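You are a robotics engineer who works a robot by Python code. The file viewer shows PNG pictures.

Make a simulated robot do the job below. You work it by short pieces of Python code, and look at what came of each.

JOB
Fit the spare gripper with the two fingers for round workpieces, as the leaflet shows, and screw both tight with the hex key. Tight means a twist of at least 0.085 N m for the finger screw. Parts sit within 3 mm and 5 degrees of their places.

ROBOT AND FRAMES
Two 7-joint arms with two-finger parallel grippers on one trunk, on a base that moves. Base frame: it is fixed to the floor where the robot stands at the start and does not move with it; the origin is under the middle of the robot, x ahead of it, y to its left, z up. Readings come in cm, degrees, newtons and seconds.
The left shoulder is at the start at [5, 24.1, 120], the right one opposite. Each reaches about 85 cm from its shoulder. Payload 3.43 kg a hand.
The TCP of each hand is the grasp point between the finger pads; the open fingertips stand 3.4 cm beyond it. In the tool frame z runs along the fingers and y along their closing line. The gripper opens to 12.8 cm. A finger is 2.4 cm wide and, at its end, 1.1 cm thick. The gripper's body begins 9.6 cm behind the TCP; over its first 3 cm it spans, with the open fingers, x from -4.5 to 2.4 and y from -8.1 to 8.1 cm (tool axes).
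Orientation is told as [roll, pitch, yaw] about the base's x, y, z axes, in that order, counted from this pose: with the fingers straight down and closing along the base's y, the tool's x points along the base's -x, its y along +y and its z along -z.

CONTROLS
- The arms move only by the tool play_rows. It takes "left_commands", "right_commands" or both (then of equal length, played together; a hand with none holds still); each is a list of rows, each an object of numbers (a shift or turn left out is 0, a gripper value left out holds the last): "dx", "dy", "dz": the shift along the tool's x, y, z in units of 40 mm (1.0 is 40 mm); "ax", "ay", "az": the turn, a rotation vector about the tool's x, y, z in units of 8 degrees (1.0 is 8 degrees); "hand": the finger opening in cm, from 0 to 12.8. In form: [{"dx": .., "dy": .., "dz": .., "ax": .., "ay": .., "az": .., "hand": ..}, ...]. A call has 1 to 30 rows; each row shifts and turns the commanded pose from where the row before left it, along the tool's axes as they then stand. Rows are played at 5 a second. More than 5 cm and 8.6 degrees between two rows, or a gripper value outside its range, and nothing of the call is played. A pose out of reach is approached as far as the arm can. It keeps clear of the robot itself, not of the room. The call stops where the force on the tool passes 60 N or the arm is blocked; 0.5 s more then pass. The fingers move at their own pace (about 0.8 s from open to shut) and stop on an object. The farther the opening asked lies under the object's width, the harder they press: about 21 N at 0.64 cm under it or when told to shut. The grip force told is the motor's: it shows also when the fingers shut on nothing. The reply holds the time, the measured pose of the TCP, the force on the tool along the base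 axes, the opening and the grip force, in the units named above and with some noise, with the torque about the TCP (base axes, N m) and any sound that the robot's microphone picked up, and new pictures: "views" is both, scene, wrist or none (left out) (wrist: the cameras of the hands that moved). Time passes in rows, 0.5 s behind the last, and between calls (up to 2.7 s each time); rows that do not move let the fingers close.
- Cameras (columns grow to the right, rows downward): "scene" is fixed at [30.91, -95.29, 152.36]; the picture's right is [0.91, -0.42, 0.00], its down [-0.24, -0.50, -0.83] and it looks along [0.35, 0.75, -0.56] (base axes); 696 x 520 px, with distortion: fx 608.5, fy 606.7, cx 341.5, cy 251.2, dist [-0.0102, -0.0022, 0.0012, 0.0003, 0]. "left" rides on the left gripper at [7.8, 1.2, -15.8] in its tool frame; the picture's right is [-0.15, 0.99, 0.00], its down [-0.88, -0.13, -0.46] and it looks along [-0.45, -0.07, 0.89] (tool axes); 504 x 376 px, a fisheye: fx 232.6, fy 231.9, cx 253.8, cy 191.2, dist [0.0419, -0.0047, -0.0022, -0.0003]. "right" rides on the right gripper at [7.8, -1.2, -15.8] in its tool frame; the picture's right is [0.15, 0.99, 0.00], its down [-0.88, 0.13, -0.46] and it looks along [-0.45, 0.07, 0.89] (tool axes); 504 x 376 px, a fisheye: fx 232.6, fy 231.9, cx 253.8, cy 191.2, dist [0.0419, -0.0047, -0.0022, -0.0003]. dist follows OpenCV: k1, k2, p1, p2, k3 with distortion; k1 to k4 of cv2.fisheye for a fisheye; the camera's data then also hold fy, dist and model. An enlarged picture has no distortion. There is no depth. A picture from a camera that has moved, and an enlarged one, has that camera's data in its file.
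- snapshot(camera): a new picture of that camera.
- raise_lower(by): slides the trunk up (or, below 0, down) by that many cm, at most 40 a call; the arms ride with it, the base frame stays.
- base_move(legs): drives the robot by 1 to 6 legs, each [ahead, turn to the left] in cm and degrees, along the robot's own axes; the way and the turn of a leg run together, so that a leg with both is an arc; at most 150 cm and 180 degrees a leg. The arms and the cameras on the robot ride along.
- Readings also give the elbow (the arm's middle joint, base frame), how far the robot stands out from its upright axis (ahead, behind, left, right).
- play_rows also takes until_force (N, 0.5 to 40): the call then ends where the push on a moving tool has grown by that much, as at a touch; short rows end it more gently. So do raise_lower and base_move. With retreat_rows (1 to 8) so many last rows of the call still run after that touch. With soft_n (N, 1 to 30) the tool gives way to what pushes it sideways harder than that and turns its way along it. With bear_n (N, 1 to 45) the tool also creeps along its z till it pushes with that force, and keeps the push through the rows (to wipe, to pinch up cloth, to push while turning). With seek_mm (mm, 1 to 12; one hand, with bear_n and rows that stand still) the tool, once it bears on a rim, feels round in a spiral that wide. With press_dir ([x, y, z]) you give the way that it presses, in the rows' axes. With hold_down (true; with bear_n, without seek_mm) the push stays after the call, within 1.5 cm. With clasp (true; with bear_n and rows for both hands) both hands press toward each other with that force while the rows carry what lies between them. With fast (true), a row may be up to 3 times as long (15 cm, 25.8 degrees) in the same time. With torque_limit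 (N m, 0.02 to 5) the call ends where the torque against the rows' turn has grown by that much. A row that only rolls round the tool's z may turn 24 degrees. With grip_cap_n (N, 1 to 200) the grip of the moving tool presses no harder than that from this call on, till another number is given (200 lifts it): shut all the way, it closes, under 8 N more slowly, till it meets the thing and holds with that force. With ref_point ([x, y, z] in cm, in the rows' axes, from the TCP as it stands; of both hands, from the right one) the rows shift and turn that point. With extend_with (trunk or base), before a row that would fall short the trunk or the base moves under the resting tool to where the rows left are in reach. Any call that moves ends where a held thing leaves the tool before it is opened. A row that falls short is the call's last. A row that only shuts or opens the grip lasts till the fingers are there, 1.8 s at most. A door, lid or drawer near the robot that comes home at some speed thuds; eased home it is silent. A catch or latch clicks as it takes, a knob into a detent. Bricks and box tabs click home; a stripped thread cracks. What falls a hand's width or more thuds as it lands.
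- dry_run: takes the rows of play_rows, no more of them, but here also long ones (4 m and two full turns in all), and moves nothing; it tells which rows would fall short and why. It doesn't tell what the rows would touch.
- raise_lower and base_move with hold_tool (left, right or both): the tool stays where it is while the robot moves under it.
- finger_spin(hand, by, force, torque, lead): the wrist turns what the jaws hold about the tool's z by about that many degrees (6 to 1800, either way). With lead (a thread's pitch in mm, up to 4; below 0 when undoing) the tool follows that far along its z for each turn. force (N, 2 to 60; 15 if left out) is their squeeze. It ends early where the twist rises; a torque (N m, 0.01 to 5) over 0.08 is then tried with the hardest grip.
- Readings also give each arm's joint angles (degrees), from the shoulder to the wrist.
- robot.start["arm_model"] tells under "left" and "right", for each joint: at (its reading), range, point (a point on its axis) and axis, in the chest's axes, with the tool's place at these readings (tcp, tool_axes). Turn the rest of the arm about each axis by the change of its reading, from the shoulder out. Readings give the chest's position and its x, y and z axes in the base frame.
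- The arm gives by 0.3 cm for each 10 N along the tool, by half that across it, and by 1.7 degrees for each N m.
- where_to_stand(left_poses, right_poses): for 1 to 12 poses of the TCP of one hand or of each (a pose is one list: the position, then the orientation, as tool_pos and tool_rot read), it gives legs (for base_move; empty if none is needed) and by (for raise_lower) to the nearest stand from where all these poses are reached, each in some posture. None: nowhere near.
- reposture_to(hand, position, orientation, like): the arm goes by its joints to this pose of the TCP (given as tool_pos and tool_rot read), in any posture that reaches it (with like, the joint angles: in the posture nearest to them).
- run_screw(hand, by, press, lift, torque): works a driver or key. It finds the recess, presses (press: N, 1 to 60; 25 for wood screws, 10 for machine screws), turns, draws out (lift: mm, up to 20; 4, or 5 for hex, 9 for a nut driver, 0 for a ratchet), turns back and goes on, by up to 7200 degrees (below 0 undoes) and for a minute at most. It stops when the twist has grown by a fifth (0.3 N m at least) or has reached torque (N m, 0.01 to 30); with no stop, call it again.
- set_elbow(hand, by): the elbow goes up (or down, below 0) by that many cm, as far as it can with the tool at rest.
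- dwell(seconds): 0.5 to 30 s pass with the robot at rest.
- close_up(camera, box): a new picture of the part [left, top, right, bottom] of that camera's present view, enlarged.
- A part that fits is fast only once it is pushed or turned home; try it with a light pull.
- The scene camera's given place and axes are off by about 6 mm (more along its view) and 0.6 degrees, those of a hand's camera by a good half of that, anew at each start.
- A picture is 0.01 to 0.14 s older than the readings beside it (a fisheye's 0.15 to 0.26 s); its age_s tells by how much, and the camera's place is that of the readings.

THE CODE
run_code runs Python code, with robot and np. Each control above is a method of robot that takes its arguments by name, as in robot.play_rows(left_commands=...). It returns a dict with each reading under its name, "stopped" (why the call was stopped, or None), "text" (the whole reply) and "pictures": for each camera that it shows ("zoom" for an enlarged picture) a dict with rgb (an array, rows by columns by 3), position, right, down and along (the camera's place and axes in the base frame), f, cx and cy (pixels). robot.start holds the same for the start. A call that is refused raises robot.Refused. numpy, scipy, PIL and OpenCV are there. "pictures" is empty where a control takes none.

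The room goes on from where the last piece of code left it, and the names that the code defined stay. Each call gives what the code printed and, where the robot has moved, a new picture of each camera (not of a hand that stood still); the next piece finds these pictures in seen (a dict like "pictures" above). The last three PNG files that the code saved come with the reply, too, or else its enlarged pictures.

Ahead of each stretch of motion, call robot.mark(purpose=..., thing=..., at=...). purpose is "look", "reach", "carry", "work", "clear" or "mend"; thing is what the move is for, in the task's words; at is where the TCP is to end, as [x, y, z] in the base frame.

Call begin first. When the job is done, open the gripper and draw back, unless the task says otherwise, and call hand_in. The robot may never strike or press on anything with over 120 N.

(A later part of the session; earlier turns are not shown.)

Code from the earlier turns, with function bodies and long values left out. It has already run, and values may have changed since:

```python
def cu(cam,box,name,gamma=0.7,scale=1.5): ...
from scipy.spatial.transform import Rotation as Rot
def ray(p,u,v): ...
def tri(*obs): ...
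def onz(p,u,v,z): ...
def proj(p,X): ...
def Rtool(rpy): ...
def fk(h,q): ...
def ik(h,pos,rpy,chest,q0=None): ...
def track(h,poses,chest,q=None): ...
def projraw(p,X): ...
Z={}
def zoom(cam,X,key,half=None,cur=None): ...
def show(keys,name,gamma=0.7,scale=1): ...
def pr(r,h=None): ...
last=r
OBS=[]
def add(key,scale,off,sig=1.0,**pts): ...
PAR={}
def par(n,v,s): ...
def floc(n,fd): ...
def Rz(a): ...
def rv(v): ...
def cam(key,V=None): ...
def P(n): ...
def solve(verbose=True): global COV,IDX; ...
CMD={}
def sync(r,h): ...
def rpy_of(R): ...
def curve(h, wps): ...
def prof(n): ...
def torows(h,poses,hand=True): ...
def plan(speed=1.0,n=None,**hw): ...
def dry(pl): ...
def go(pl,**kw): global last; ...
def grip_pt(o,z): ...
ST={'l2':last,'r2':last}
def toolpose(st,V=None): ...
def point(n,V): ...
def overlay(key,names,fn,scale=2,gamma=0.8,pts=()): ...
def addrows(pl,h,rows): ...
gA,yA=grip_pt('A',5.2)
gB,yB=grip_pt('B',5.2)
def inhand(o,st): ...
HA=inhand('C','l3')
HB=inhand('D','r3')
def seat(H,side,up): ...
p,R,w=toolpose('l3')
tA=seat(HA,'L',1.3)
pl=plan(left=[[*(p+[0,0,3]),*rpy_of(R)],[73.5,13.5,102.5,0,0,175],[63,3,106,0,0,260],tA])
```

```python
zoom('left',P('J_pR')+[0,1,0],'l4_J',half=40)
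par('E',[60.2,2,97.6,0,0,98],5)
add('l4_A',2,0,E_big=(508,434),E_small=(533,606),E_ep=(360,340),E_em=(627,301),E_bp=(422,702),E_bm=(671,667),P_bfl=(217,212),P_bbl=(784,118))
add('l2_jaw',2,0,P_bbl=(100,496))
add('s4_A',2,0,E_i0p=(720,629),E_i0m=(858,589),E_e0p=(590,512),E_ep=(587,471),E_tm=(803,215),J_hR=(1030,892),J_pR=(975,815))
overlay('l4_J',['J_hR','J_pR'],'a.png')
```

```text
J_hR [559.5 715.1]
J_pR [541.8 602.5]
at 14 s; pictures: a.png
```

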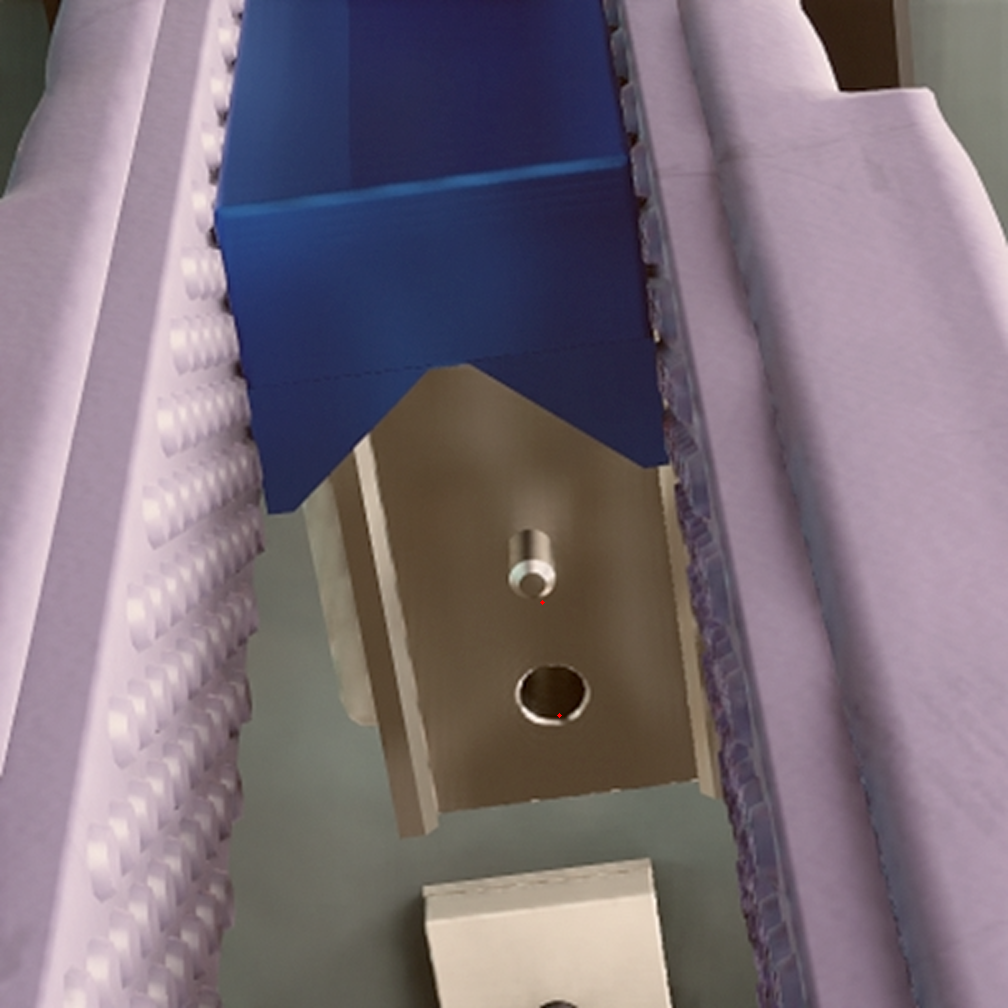

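```python
add('l4_J',2,0,J_hR=(553,694),J_pR=(533,584),E_tp=(218,212),E_tm=(626,157),E_vp=(266,515),E_vm=(669,465))
NS=np.array([.1,.1,.1,.08,.08,.08])
par('n_l4',np.zeros(6),NS)
for k in PAR:
    if k.startswith('n_'): PAR[k][2]=NS
solve(['c_scene','c_left','c_right','zt','E','J','n_l4','P_s1','P_s2'])
def rel(o,side):
    x,y,z,a,uh,upn,hp=PAR['J'][0];a=a if side=='L' else a+180
    E=PAR[o][0];return Rz(a).T@(E[:3]-[x,y,z])-[upn,0,0],Rot.from_matrix(Rz(a).T@Rot.from_euler('xyz',E[3:],degrees=True).as_matrix()).as_rotvec(degrees=True)
np.set_printoptions(precision=3)
print(rel('E','L'))
p,R,_=toolpose('l4');E=PAR['E'][0]
HA4=(R.T@(E[:3]-p),R.T@Rot.from_euler('xyz',E[3:],degrees=True).as_matrix());HA=inhand('C','l3')
print(p,rpy_of(R),HA4[0],rpy_of(HA4[1]),HA[0],rpy_of(HA[1]));print(seat(HA4,'L',0),seat(HA,'L',0))
```

```text
c_scene [-0.69  0.3  -0.12  0.76 -0.11 -0.37] +- [0.15 0.11 0.18 0.05 0.08 0.07]
c_left [-0.32 -0.03  0.59 -0.08  0.02 -0.  ] +- [0.03 0.06 0.09 0.09 0.09 0.08]
c_right [ 0.48 -0.11  0.59  0.11 -0.12  0.09] +- [0.03 0.06 0.09 0.1  0.09 0.08]
zt [86.06] +- [0.09]
J [60.72 -1.88 96.21 98.02  5.59  4.01  0.54] +- [0.04 0.04 0.08 0.13 0.01 0.01 0.02]
P_s1 [ 62.17 -19.32  88.19] +- [0.05 0.05 0.09]
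P_s2 [ 62.87 -24.27  88.21] +- [0.05 0.05 0.09]
E [60.15  1.85 97.58 -0.27 -0.06 97.8 ] +- [0.04 0.05 0.08 0.18 0.18 0.2 ]
n_l4 [ 0.08 -0.09  0.04 -0.03 -0.02 -0.04] +- [0.05 0.07 0.06 0.07 0.07 0.07]
rms 0.5746079658144766 it 9
(array([-0.231,  0.048,  1.367]), array([-0.265, -0.06 , -0.222]))
[ 60.36    0.154 102.863] [  0.212   0.368 -82.038] [1.679 0.007 5.297] [   0.054    0.309 -179.835] [1.653 0.01  5.092] [  -0.121    0.408 -179.845]
[ 60.405   0.399 101.498  -0.053   0.309 -81.817] [ 60.384   0.415 101.29    0.122   0.407 -81.826]
at 14 s; pictures: none, as the robot has not moved
```

```python
solve(['E','J','n_l4','fd'])
print(rel('E','L'))
for k,n,u,v,s in OBS:
    if k in('l3_A','l4_A','l4_J','s4_A'): print(k,n,(np.array([u,v])-[Z[k]['cx'],Z[k]['cy']])/Z[k]['f']*21,proj(cam(k),P(n))-(u,v))
p,R,_=toolpose('l4');E=PAR['E'][0]
HA4=(R.T@(E[:3]-p),R.T@Rot.from_euler('xyz',E[3:],degrees=True).as_matrix());HA=inhand('C','l3')
print(p,rpy_of(R),HA4[0],rpy_of(HA4[1]),HA[0],rpy_of(HA[1]));print(seat(HA4,'L',0),seat(HA,'L',0))
```

```text
fd [ 1.19   0.722 -0.792  2.593  1.604 -1.966 -2.802  5.927] +- [0.004 0.019 0.009 0.01  0.01  0.024 0.012 0.022]
J [60.723 -1.879 96.21  98.018  5.594  4.007  0.544] +- [0.042 0.042 0.085 0.127 0.015 0.014 0.02 ]
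E [60.149  1.854 97.577 -0.265 -0.06  97.795] +- [0.045 0.045 0.085 0.177 0.184 0.198]
n_l4 [ 0.08  -0.086  0.043 -0.03  -0.016 -0.038] +- [0.051 0.066 0.055 0.074 0.072 0.071]
rms 0.5746083610026811 it 0
(array([-0.231,  0.048,  1.367]), array([-0.265, -0.06 , -0.222]))
l3_A C_big [-0.236 -5.58 ] [0.787 0.22 ]
l3_A C_small [ 0.02  -3.912] [ 0.129 -0.174]
l3_A C_ep [-1.668 -6.472] [0.174 0.089]
l3_A C_em [ 0.93  -6.861] [-0.862  0.273]
l3_A C_bp [-1.061 -2.963] [ 0.244 -0.415]
l3_A C_bm [ 1.347 -3.305] [-0.507  0.075]
l3_A T_l3m [-1.26  -2.897] [-0.044 -0.098]
l3_A T_l3p [ 1.442 -3.295] [0.421 0.81 ]
l4_A E_big [-0.239 -5.568] [ 0.376 -0.348]
l4_A E_small [ 0.003 -3.906] [ 0.394 -0.468]
l4_A E_ep [-1.669 -6.476] [-0.269  0.316]
l4_A E_em [ 0.911 -6.853] [-0.318  0.114]
l4_A E_bp [-1.07  -2.979] [0.06  0.166]
l4_A E_bm [ 1.336 -3.317] [-0.592  0.755]
l4_A P_bfl [-3.05  -7.713] [ 0.448 -0.402]
l4_A P_bbl [ 2.428 -8.621] [0.015 0.11 ]
s4_A E_i0p [-2.575 -1.453] [0.329 0.263]
s4_A E_i0m [-2.177 -1.569] [0.02  0.136]
s4_A E_e0p [-2.95 -1.79] [ 0.178 -0.546]
s4_A E_ep [-2.958 -1.909] [-0.055 -0.253]
s4_A E_tm [-2.336 -2.646] [-1.309  0.41 ]
s4_A J_hR [-1.682 -0.695] [-0.601  0.162]
s4_A J_pR [-1.84  -0.917] [0.449 0.016]
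l4_J J_hR [1.132 2.796] [-0.662  0.764]
l4_J J_pR [0.984 1.985] [ 0.085 -0.446]
l4_J E_tp [-1.338 -0.757] [-2.614 -0.115]
l4_J E_tm [ 1.67  -1.162] [2.659 0.217]
l4_J E_vp [-0.984  1.477] [ 2.048 -0.511]
l4_J E_vm [1.987 1.108] [-1.104  0.14 ]
[ 60.36    0.154 102.863] [  0.212   0.368 -82.038] [1.679 0.007 5.297] [   0.054    0.309 -179.835] [1.653 0.01  5.092] [  -0.121    0.408 -179.845]
[ 60.405   0.399 101.498  -0.053   0.309 -81.817] [ 60.384   0.415 101.29    0.122   0.407 -81.826]
at 14 s; pictures: none, as the robot has not moved
```

```python
def lin(h,pts,steps):
    p,R,w=CMD[h];cur=np.r_[p,rpy_of(R)];poses=[]
    for q,n in zip(pts,steps):
        q=np.array(q,float);q[5]=cur[5]+(q[5]-cur[5]+180)%360-180
        poses+=[cur+(q-cur)*(i+1)/n for i in range(n)];cur=q
    poses=np.array(poses);return {h:torows(h,poses)+(poses,)}
CMD['left']=[p,R,0]
pl=lin('left',[seat(HA4,'L',0.85),seat(HA4,'L',-0.45)],[2,9])
r=go(pl,until_force=6);ST['l5']=last
zoom('left',P('J_pL')+[0,0.5,1],'l5_A',half=50);zoom('scene',P('J_pL')+[0,-2,1],'s5_A')
show('l5_A','a.png',scale=2);show('s5_A','b.png',scale=2)
```

```text
left cmd [ 60.405   0.399 101.048] [ -0.053   0.309 -81.817]
left pos [60.3, 0.44, 101.51] rot [-0.2, 0.6, -81.9] F [0.1, 0.3, 0.7] T [-0.03, 0.01, 0.01] w 2.41 g 21.2 q [130.3, 1.9, -129.0, 94.2, -44.7, 60.0, 162.6] el [47.96, 23.7, 139.24]
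t 16.5 stopped stopped in row 11 (left hand): the force on the tool changed by as much as was asked; the commanded pose now lies on the row's line, as far along as the tool got chest [18.37, -0.13, 120.11] [18.4, -0.09, -0.1]
["left joints allow a turn about the tool's z of: [350.0, -30.0]", "stopped in row 11 (left hand): the force on the tool changed by as much as was asked; the commanded pose now lies on the row's line, as far along as the tool got"]
at 17 s; pictures: scene, left, a.png, b.png
```

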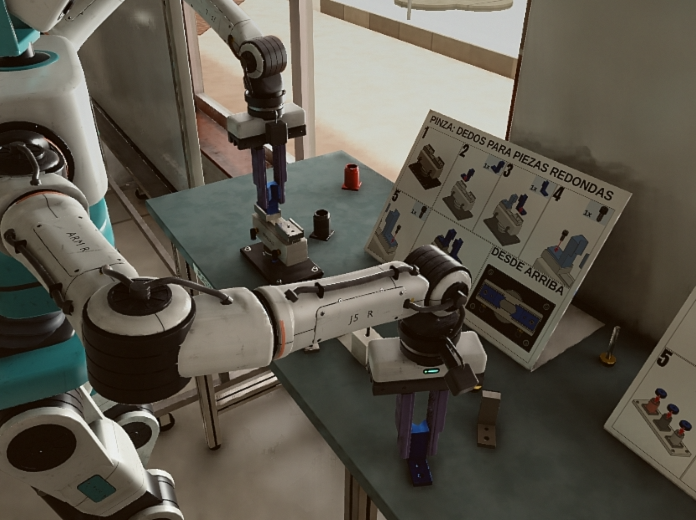

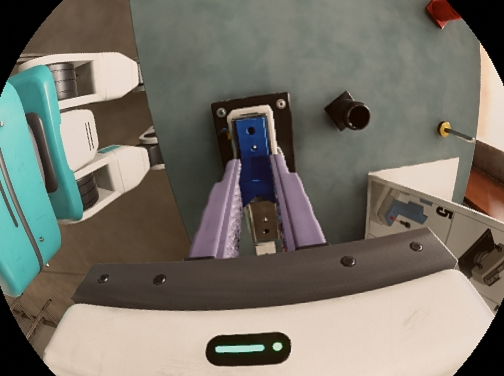

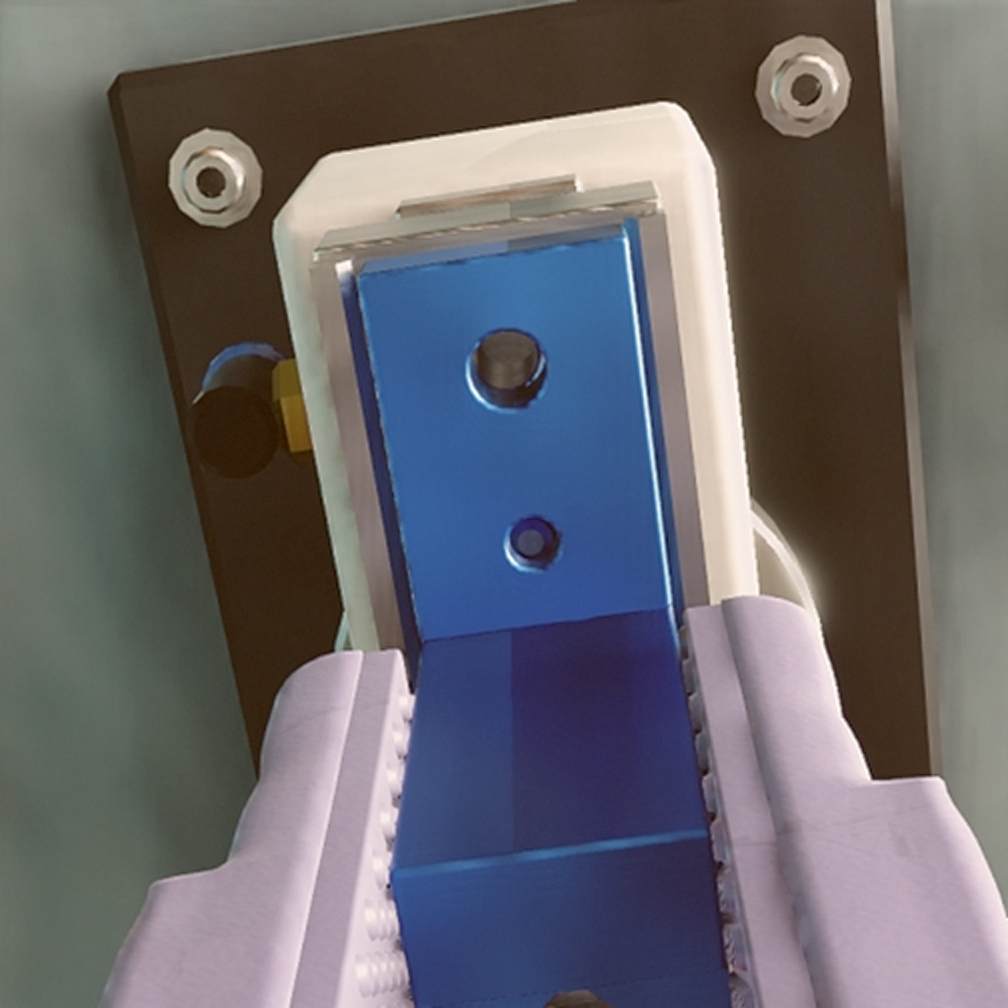

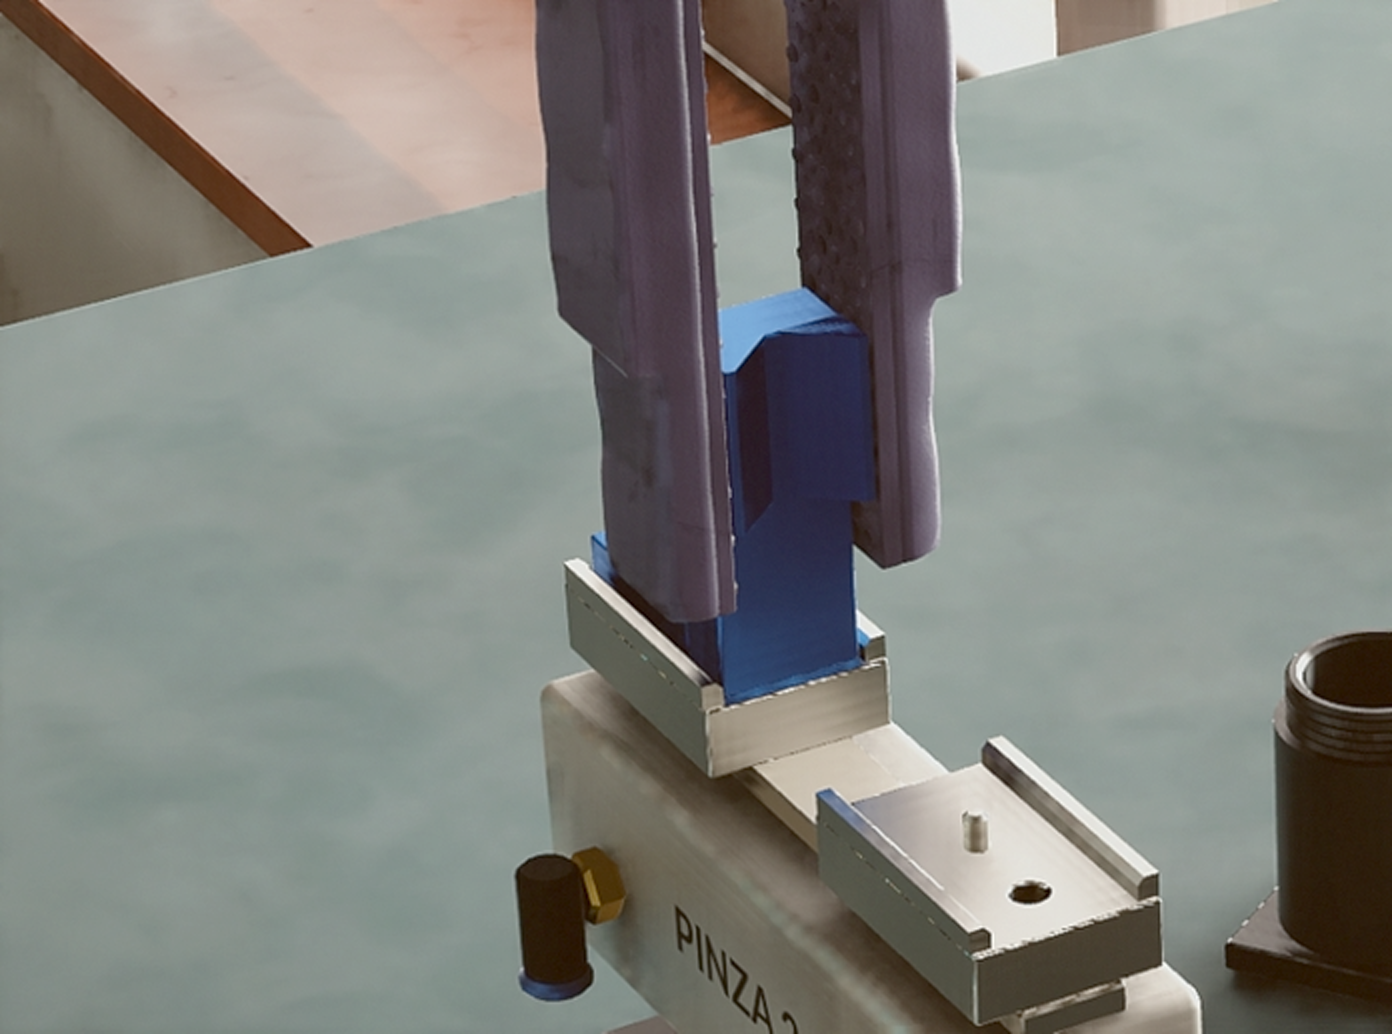

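```python
s=seat(HA4,'L',0);CMD['left']=[s[:3],Rtool(s[3:]),4.0]
pl=plan(left=[[*(s[:3]+[0,0,3]),*s[3:]],[*(s[:3]+[0,0,6]),*s[3:]],[63,4,110,0,0,255],[75,21.5,108,0,0,162]])
pl['left'][0].insert(0,{'hand':4.0})
print(pl['left'][2][:7])
robot.mark(purpose='clear',thing='first finger for round workpieces',at=[75,21.5,108])
r=go(pl);ST['l6']=last
zoom('left',P('J_pL')+[0,-4,2],'l6_J',half=45);zoom('scene',P('J_pL')+[0,-2,1],'s6_J')
show('l6_J','a.png',scale=2);show('s6_J','b.png',scale=2);show('r1_key','c.png',scale=2)
```

```text
[[  60.405    0.399  103.019   -0.053    0.309  -81.817    4.   ]
 [  60.405    0.399  106.062   -0.053    0.309  -81.817    4.   ]
 [  60.87     1.039  108.838   -0.039    0.23   -86.067    4.   ]
 [  61.711    2.202  109.583   -0.018    0.106  -93.673    4.   ]
 [  62.568    3.394  109.944   -0.003    0.017 -101.28     4.   ]
 [  63.461    4.652  110.       0.       0.    -108.887    4.   ]
 [  64.371    5.943  109.996    0.       0.    -116.494    4.   ]]
left cmd [ 75.   21.5 108. ] [  0.   0. 162.]
left pos [74.85, 21.63, 108.04] rot [0.1, -0.3, 161.9] F [-0.1, 0.3, -0.2] T [-0.01, 0.02, 0.0] w 3.96 g 0.1 q [115.5, 27.8, -114.5, 67.1, -64.6, 88.7, 16.1] el [49.07, 36.71, 131.58]
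t 21.4 stopped None chest [18.36, 0.03, 120.06] [18.4, -0.09, -0.1]
["left joints allow a turn about the tool's z of: [190.0, -160.0]"]
at 21 s; pictures: scene, left, a.png, b.png, c.png
```

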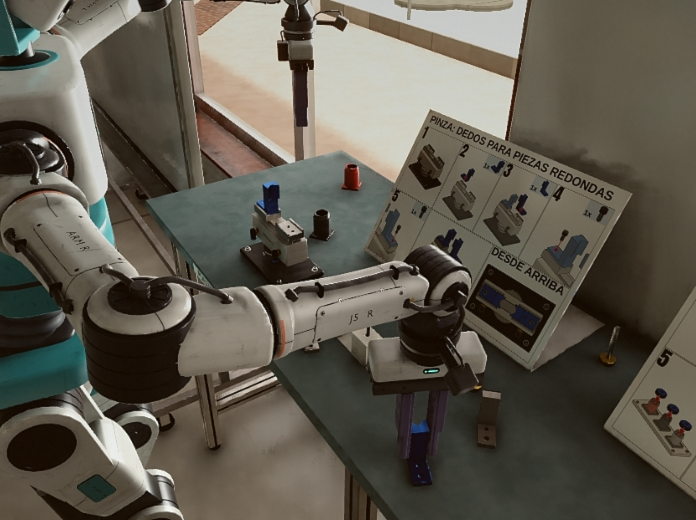

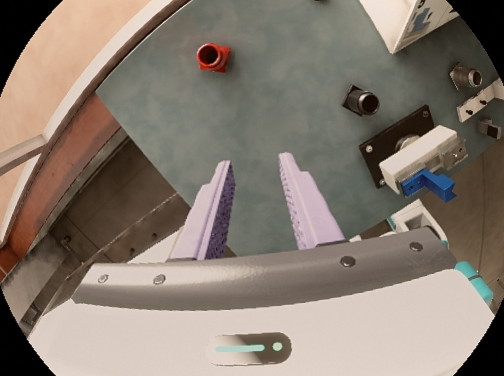

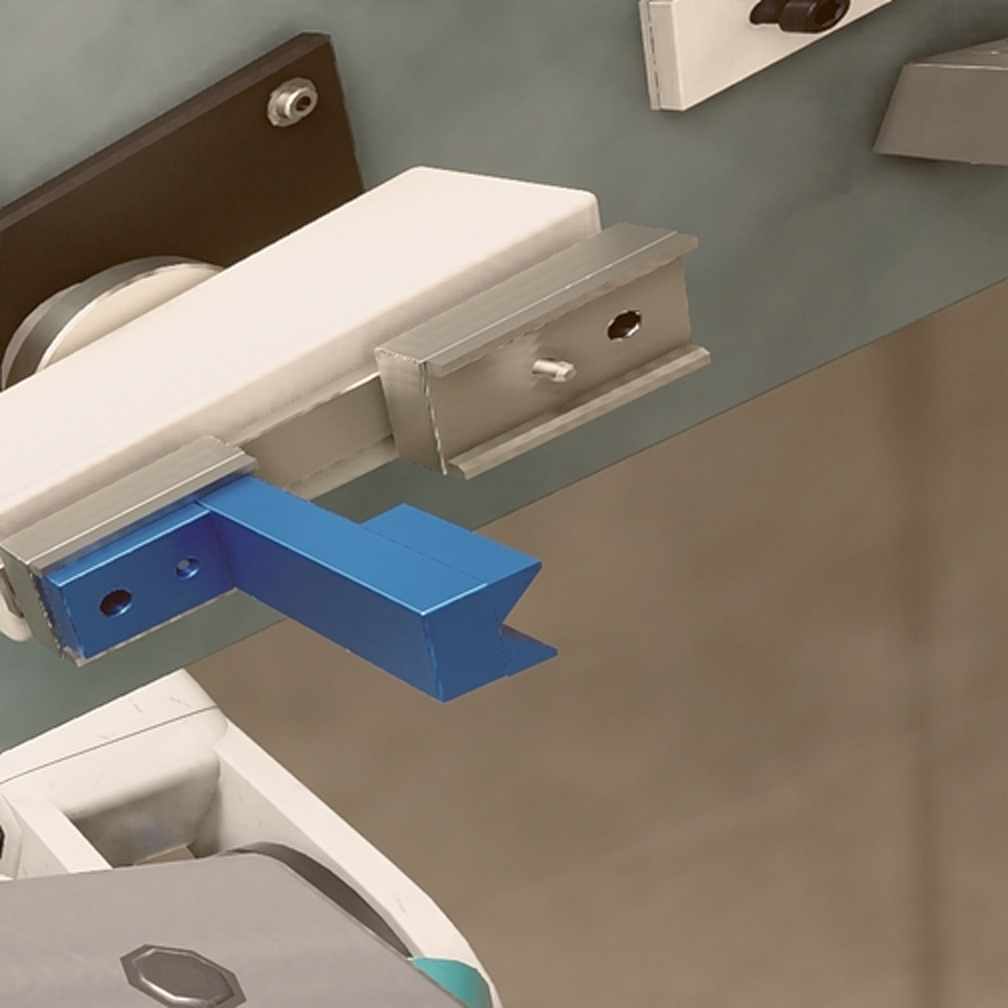

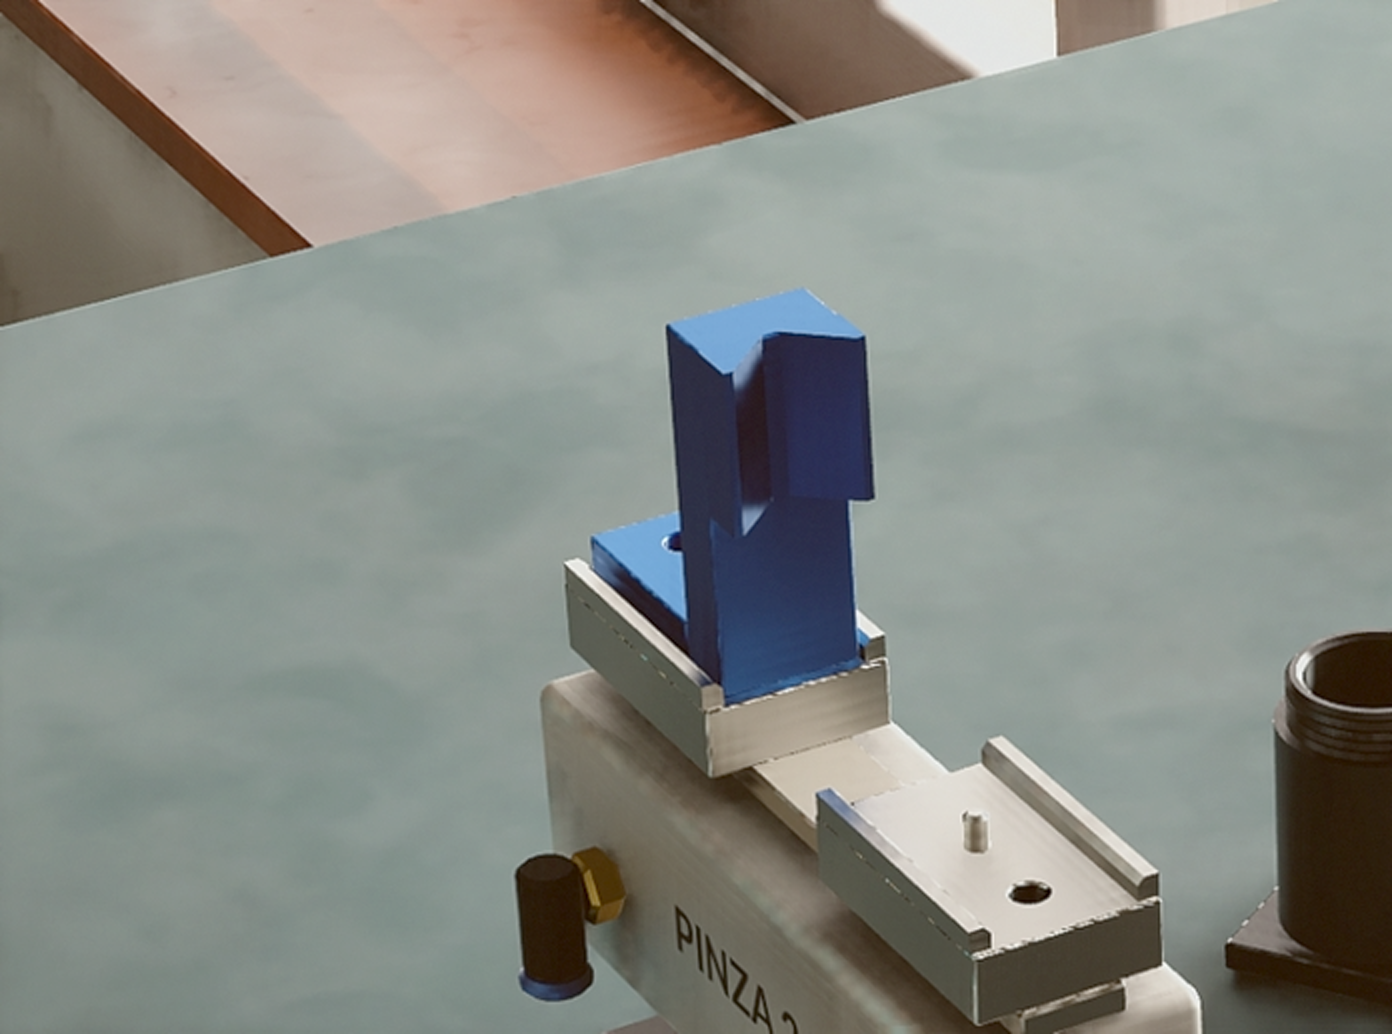

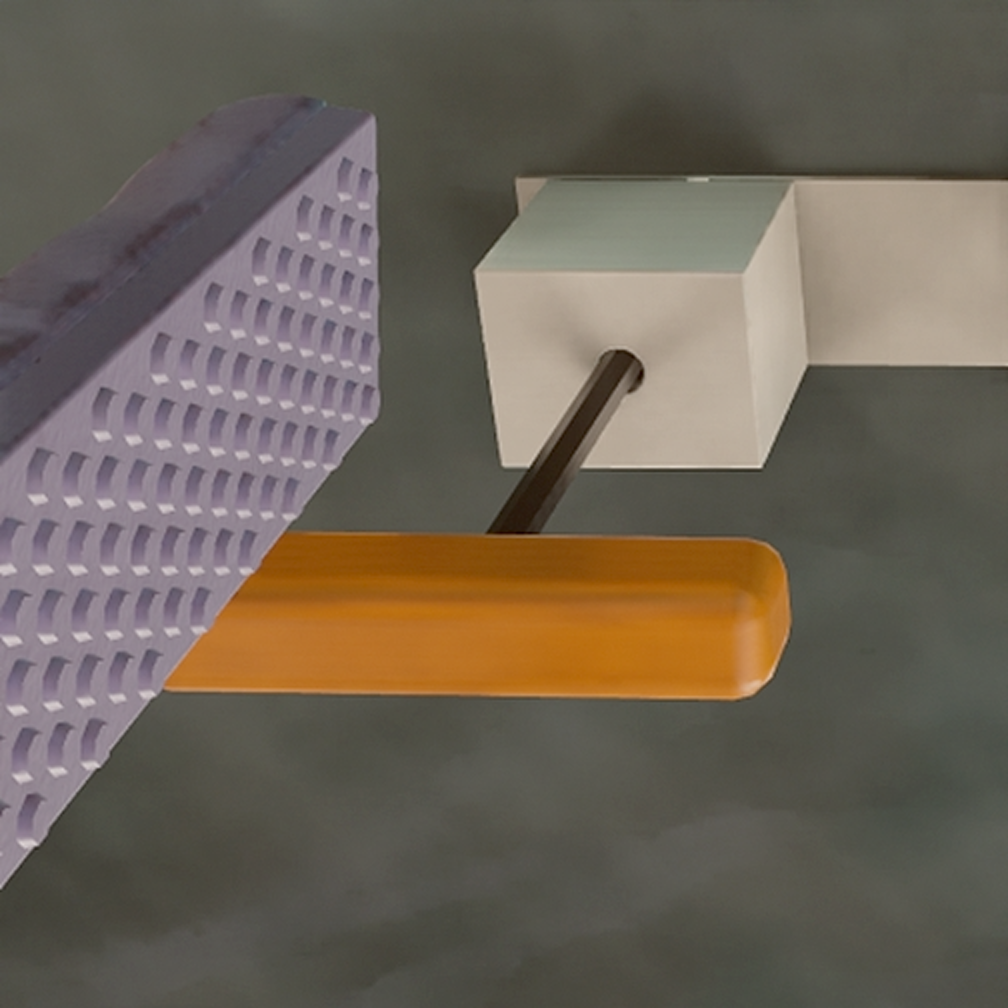

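```python
par('F',[60.2,2,96.2,0,0,98],5);par('n_l6',np.zeros(6),NS)
add('l6_J',2,0,J_hR=(624,325),J_pR=(568,373),F_big=(116,602),F_small=(187,567),F_em=(57,586),F_ep=(85,659),F_tm=(423,614),F_tp=(443,702),F_vm=(542,563),F_vp=(557,655),P_bbr=(303,102),P_s1=(829,12))
add('l2_jaw',2,0,P_bbr=(601,38))
add('s6_J',2,0,F_ep=(591,538),F_tp=(666,325),F_tm=(806,288),F_vp=(723,375),F_vm=(866,335),F_i0p=(725,700))
add('r1_key',2,0,P_kmm=(475,270),P_kpm=(744,273),P_kpp=(762,468),P_kmp=(501,466))
solve(['c_right','zt','F','J','n_l6','P_s1','P_s2','P_kmm','P_kpp','P_hpp'])
print(rel('F','L'))
print('handle top end',tri((cam('r1_key'),742/2,650/2),(cam('s_key'),565/2,125/2)))
HB=inhand('D','r3');HB[0][2]+=0.1
p,R,w=toolpose('r3');CMD['right']=[p,R,0];print(p,rpy_of(R),HB[0],last['right_tool_pos'],last['right_tool_rot'])
tB=seat(HB,'R',1.3);print(tB)
pl=plan(right=[[*(p+[0,0,3]),*rpy_of(R)],[59.5,-46,104.5,0,0,78],[59,-32,108,0,0,88],[60.5,-10,106.5,0,0,97],tB])
print(pl['right'][2])
```

```text
c_right [ 0.484 -0.108  0.581  0.115 -0.119  0.097] +- [0.035 0.061 0.086 0.103 0.085 0.082]
zt [86.054] +- [0.087]
J [60.733 -1.876 96.212 98.026  5.593  4.008  0.546] +- [0.039 0.039 0.084 0.125 0.014 0.013 0.019]
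P_hpp [ 63.486 -17.122  86.792] +- [0.045 0.048 0.093]
P_s1 [ 62.179 -19.33   88.202] +- [0.044 0.046 0.089]
P_s2 [ 62.87  -24.277  88.22 ] +- [0.046 0.049 0.091]
P_kmm [ 62.725 -34.364  90.49 ] +- [0.051 0.055 0.09 ]
P_kpp [ 65.278 -30.009  90.559] +- [0.06  0.058 0.117]
F [60.219  2.103 96.236 -0.04   0.04  97.689] +- [0.045 0.047 0.086 0.296 0.255 0.351]
n_l6 [-0.051 -0.001 -0.101  0.031  0.005 -0.02 ] +- [0.073 0.071 0.069 0.07  0.073 0.072]
rms 0.5690710010578298 it 3
(array([ 0.004, -0.047,  0.024]), array([-0.04 ,  0.04 , -0.337]))
handle top end (array([ 63.849, -28.811,  99.002]), array([0.07, 0.07]))
[ 61.084 -52.152  91.111] [-0.184 -0.028 72.394] [1.61  0.047 5.156] [61.0, -52.12, 91.09] [-0.2, 0.1, 72.4]
[ 61.101  -4.248 102.668  -0.184  -0.028  97.924]
[[ 61.084 -52.152  92.702  -0.184  -0.028  72.394   0.   ]
 [ 61.002 -51.936  95.864  -0.173  -0.026  72.601   0.   ]
 [ 60.495 -50.459  99.506  -0.107  -0.016  74.003   0.   ]
 [ 59.859 -48.16  102.677  -0.031  -0.005  76.118   0.   ]
 [ 59.424 -45.015 105.022   0.      0.     78.814   0.   ]
 [ 59.219 -41.314 106.453   0.      0.     81.748   0.   ]
 [ 59.082 -37.462 107.421   0.      0.     84.575   0.   ]
 [ 59.007 -33.523 107.947   0.      0.     87.14    0.   ]
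 [ 59.033 -29.548 107.982   0.      0.     89.282   0.   ]
 [ 59.2   -25.576 107.881   0.      0.     91.252   0.   ]
 [ 59.467 -21.613 107.691   0.      0.     93.063   0.   ]
 [ 59.798 -17.66  107.404   0.      0.     94.675   0.   ]
 [ 60.161 -13.72  107.006   0.      0.     96.033   0.   ]
 [ 60.518  -9.797 106.462  -0.     -0.     97.042   0.   ]
 [ 60.811  -6.826 104.879  -0.072  -0.011  97.598   0.   ]
 [ 61.003  -5.103 103.411  -0.147  -0.022  97.838   0.   ]
 [ 61.101  -4.248 102.668  -0.184  -0.028  97.924   0.   ]]
at 21 s; pictures: none, as the robot has not moved
```

```python
robot.mark(purpose='carry',thing='second finger for round workpieces',at=[float(v) for v in seat(HB,'R',0)[:3]])
r=go(pl);ST['r7']=ST['l7']=last
zoom('right',P('J_pR')+[0,-0.5,1],'r7_B',half=50);zoom('left',P('J_pL')+[0,-4,2],'l7_J',half=45);zoom('scene',P('J_pL')+[0,-2,1],'s7_J');zoom('right',[64,-30,93],'r7_key',half=60)
show('r7_B','a.png',scale=2);show('l7_J','b.png',scale=2)
```

```text
right cmd [ 61.101  -4.248 102.668] [-0.184 -0.028 97.924]
right pos [61.11, -4.52, 102.57] rot [-0.3, 0.2, 97.9] F [-0.3, 0.7, -0.7] T [-0.02, 0.04, 0.04] w 2.4 g 20.8 q [95.6, 20.5, -85.6, 98.1, 95.7, -95.6, -20.0] el [53.02, -33.32, 123.13]
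t 25.3 stopped None chest [18.22, -0.08, 120.03] [18.4, -0.09, -0.1]
["right joints allow a turn about the tool's z of: [190.0, -150.0]"]
at 25 s; pictures: scene, right, a.png, b.png
```

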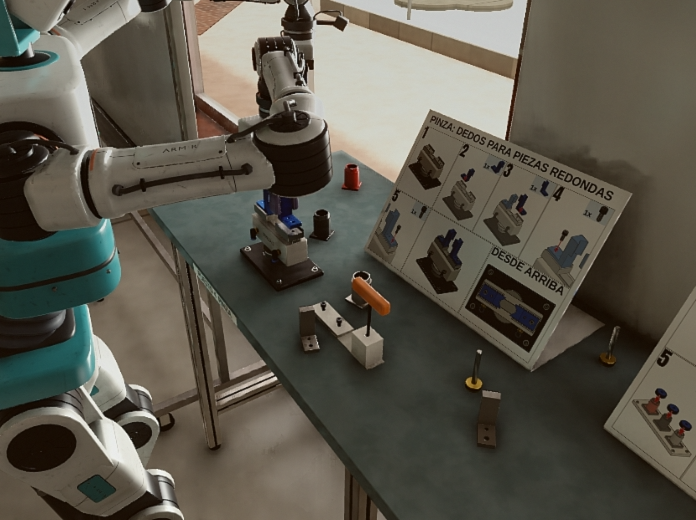

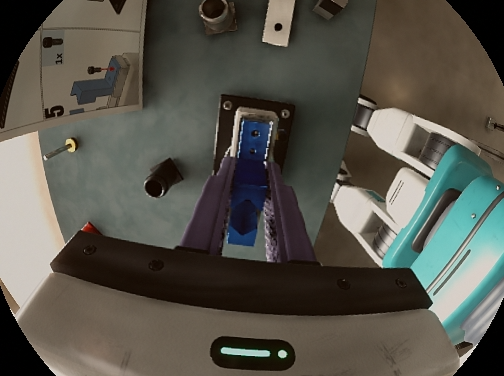

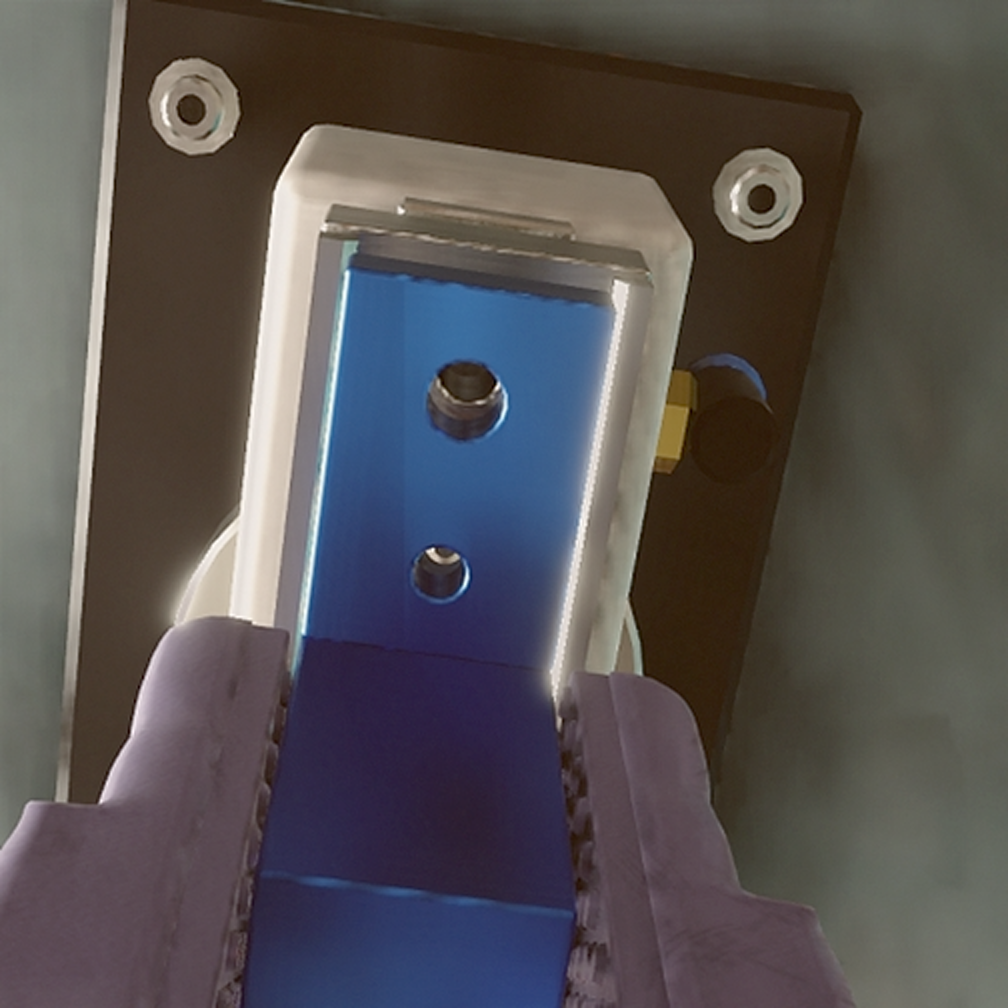

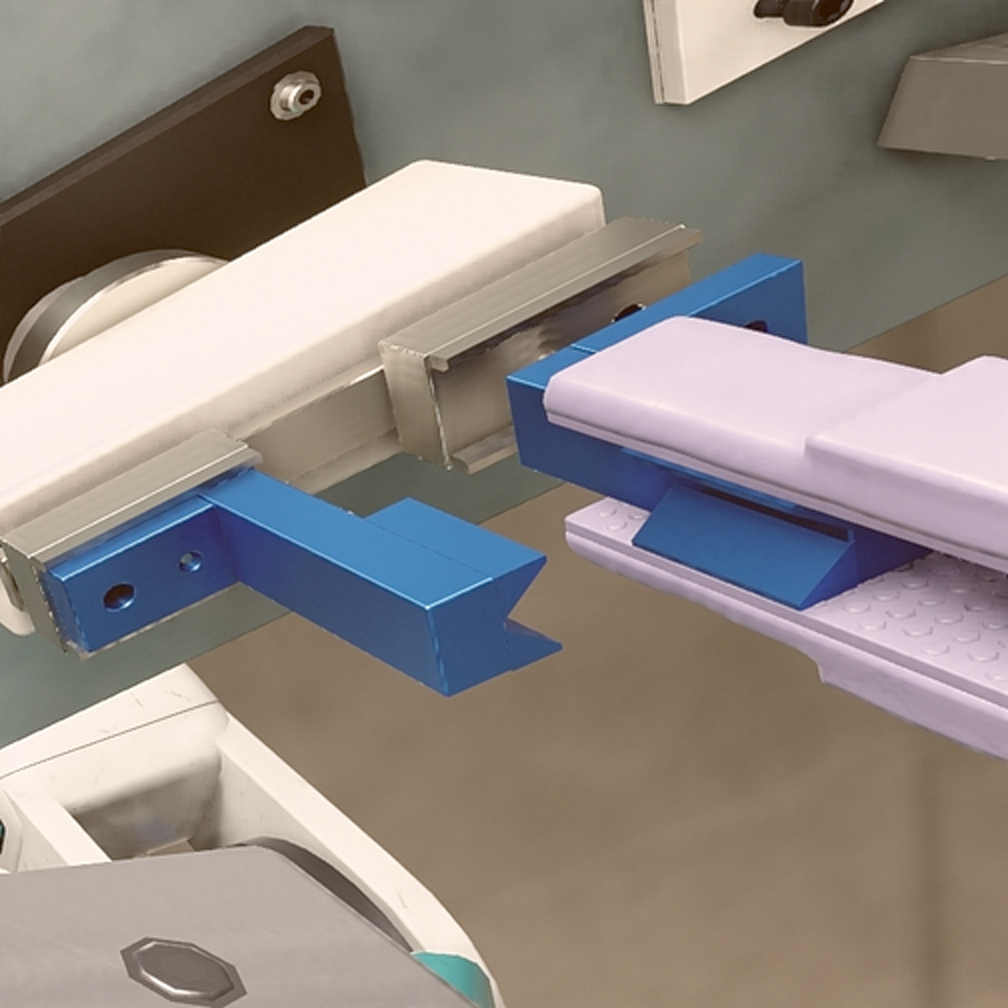

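```python
par('H',[61.3,-6,97.5,0,0,-82],5);par('n_l7',np.zeros(6),NS);par('n_r7',np.zeros(6),NS)
add('r7_B',2,0,H_big=(467,400),H_small=(440,573),H_ep=(346,267),H_em=(618,307),H_bp=(302,634),P_bbr=(191,109),P_bfr=(761,199),J_pR=(442,549),T_r7m=(289,630),T_r7p=(571,672))
add('l7_J',2,0,H_e0p=(757,253),H_ep=(802,260),H_i0p=(507,377),H_i0m=(522,464),F_big=(119,597),F_small=(190,562),F_tm=(427,608),F_tp=(447,696),F_vm=(546,557),F_vp=(562,649),P_bbr=(306,96))
solve(['c_right','zt','H','J','n_r7','P_s1','P_s2'])
print(rel('H','R'))
overlay('s7_J',['H_big','H_small','H_em','H_ep','H_e0m','H_e0p','H_i0m'],'a.png')
p,R,_=toolpose('r7');E=PAR['H'][0]
HB7=(R.T@(E[:3]-p),R.T@Rot.from_euler('xyz',E[3:],degrees=True).as_matrix())
print(p,rpy_of(R),HB7[0],rpy_of(HB7[1]),HB[0],rpy_of(HB[1]));print(seat(HB7,'R',0),seat(HB,'R',0))
```

```text
c_right [ 0.497 -0.107  0.593  0.094 -0.119  0.1  ] +- [0.031 0.058 0.084 0.094 0.081 0.08 ]
zt [86.059] +- [0.086]
J [60.733 -1.891 96.221 98.021  5.59   4.004  0.546] +- [0.035 0.037 0.083 0.123 0.014 0.013 0.019]
P_s1 [ 62.18  -19.334  88.214] +- [0.042 0.045 0.088]
P_s2 [ 62.871 -24.28   88.232] +- [0.044 0.049 0.089]
H [ 61.354  -6.053  97.492   0.255  -0.001 -82.058] +- [0.04  0.042 0.088 1.105 0.653 0.298]
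n_r7 [ 0.013  0.042  0.01  -0.002  0.086  0.03 ] +- [0.041 0.048 0.073 0.054 0.057 0.074]
rms 0.5590116721457922 it 7
(array([0.204, 0.034, 1.271]), array([ 0.255, -0.002, -0.08 ]))
H_big [1032.5  781.6]
H_small [980.1 735.6]
H_em [993.7 832.9]
H_ep [1136.3  788.1]
H_e0m [996.  876.2]
H_e0p [1138.1  831.1]
H_i0m [849.9 744.4]
[ 61.123  -4.478 102.58 ] [-0.215  0.19  97.93 ] [1.575 0.008 5.093] [ -0.04    0.189 179.989] [1.61  0.047 5.156] [  0.184  -0.028 179.898]
[ 61.081  -4.278 101.308   0.04    0.189  98.01 ] [ 61.1    -4.26  101.378  -0.184  -0.028  97.92 ]
at 25 s; pictures: a.png
```

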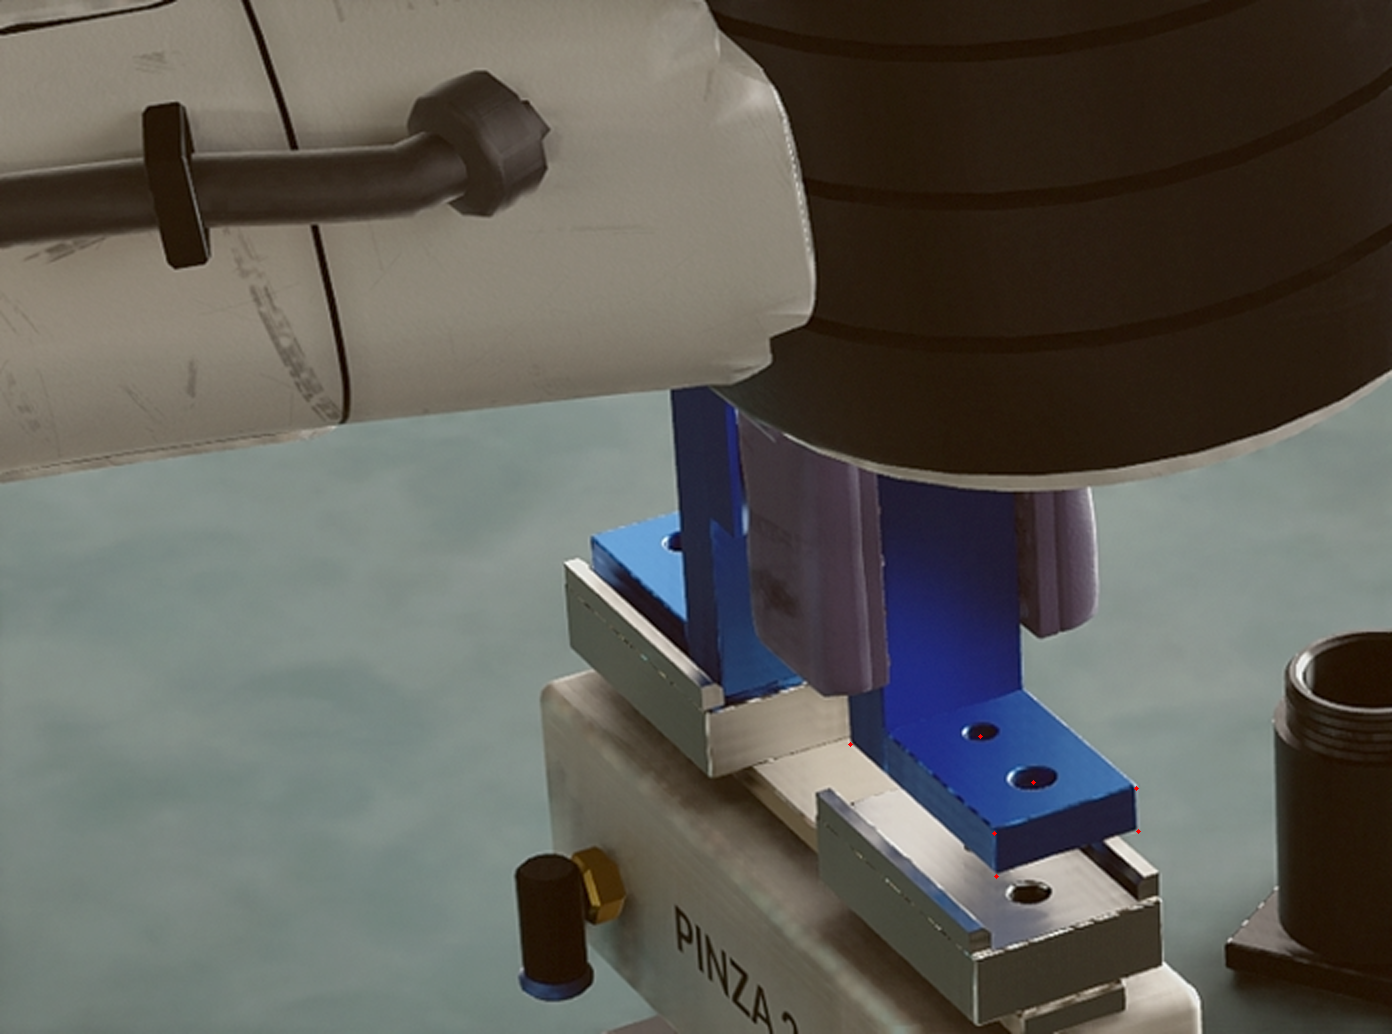

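```python
add('s7_J',2,0,H_big=(1031,777),H_small=(980,732),H_em=(994,829),H_ep=(1135,785),H_e0m=(996,873),H_e0p=(1137,829))
solve(['H'])
print(rel('H','R'))
p,R,_=toolpose('r7');E=PAR['H'][0]
HB7=(R.T@(E[:3]-p),R.T@Rot.from_euler('xyz',E[3:]*[.3,.3,1],degrees=True).as_matrix())
CMD['right']=[p,R,0]
pl=lin('right',[seat(HB7,'R',0.85),seat(HB7,'R',-0.45)],[2,9])
r=go(pl,until_force=6);ST['r8']=ST['l8']=last
zoom('right',P('J_pR')+[0,-0.5,1],'r8_B',half=50);zoom('left',P('J_pL')+[0,-4,2],'l8_J',half=45);zoom('scene',P('J_pL')+[0,-2,1],'s8_J');zoom('right',P('P_s1'),'r8_scr')
show('r8_B','a.png',scale=2);show(['l8_J','s8_J'],'b.png',scale=1);overlay('r8_scr',['P_s1'],'c.png')
```

```text
H [ 61.351  -6.045  97.524  -0.115  -0.143 -82.043] +- [0.037 0.04  0.084 0.629 0.488 0.262]
rms 0.5581968104127442 it 2
(array([0.201, 0.032, 1.307]), array([-0.115, -0.142, -0.071]))
right cmd [ 61.058  -4.274 100.835] [-0.251  0.153 98.003]
right pos [61.05, -4.04, 101.95] rot [-0.3, 0.2, 98.0] F [0.2, 0.5, 0.6] T [-0.04, 0.01, -0.01] w 2.4 g 21.3 q [94.9, 20.1, -85.9, 98.2, 95.1, -95.1, -19.6] el [52.95, -32.75, 122.65]
t 27.2 stopped stopped in row 7 (right hand): the force on the tool changed by as much as was asked; the commanded pose now lies on the row's line, as far along as the tool got chest [18.21, -0.07, 120.02] [18.4, -0.09, -0.1]
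["right joints allow a turn about the tool's z of: [190.0, -150.0]", "stopped in row 7 (right hand): the force on the tool changed by as much as was asked; the commanded pose now lies on the row's line, as far along as the tool got"]
P_s1 [454.3 369.9]
at 27 s; pictures: scene, right, a.png, b.png, c.png
```

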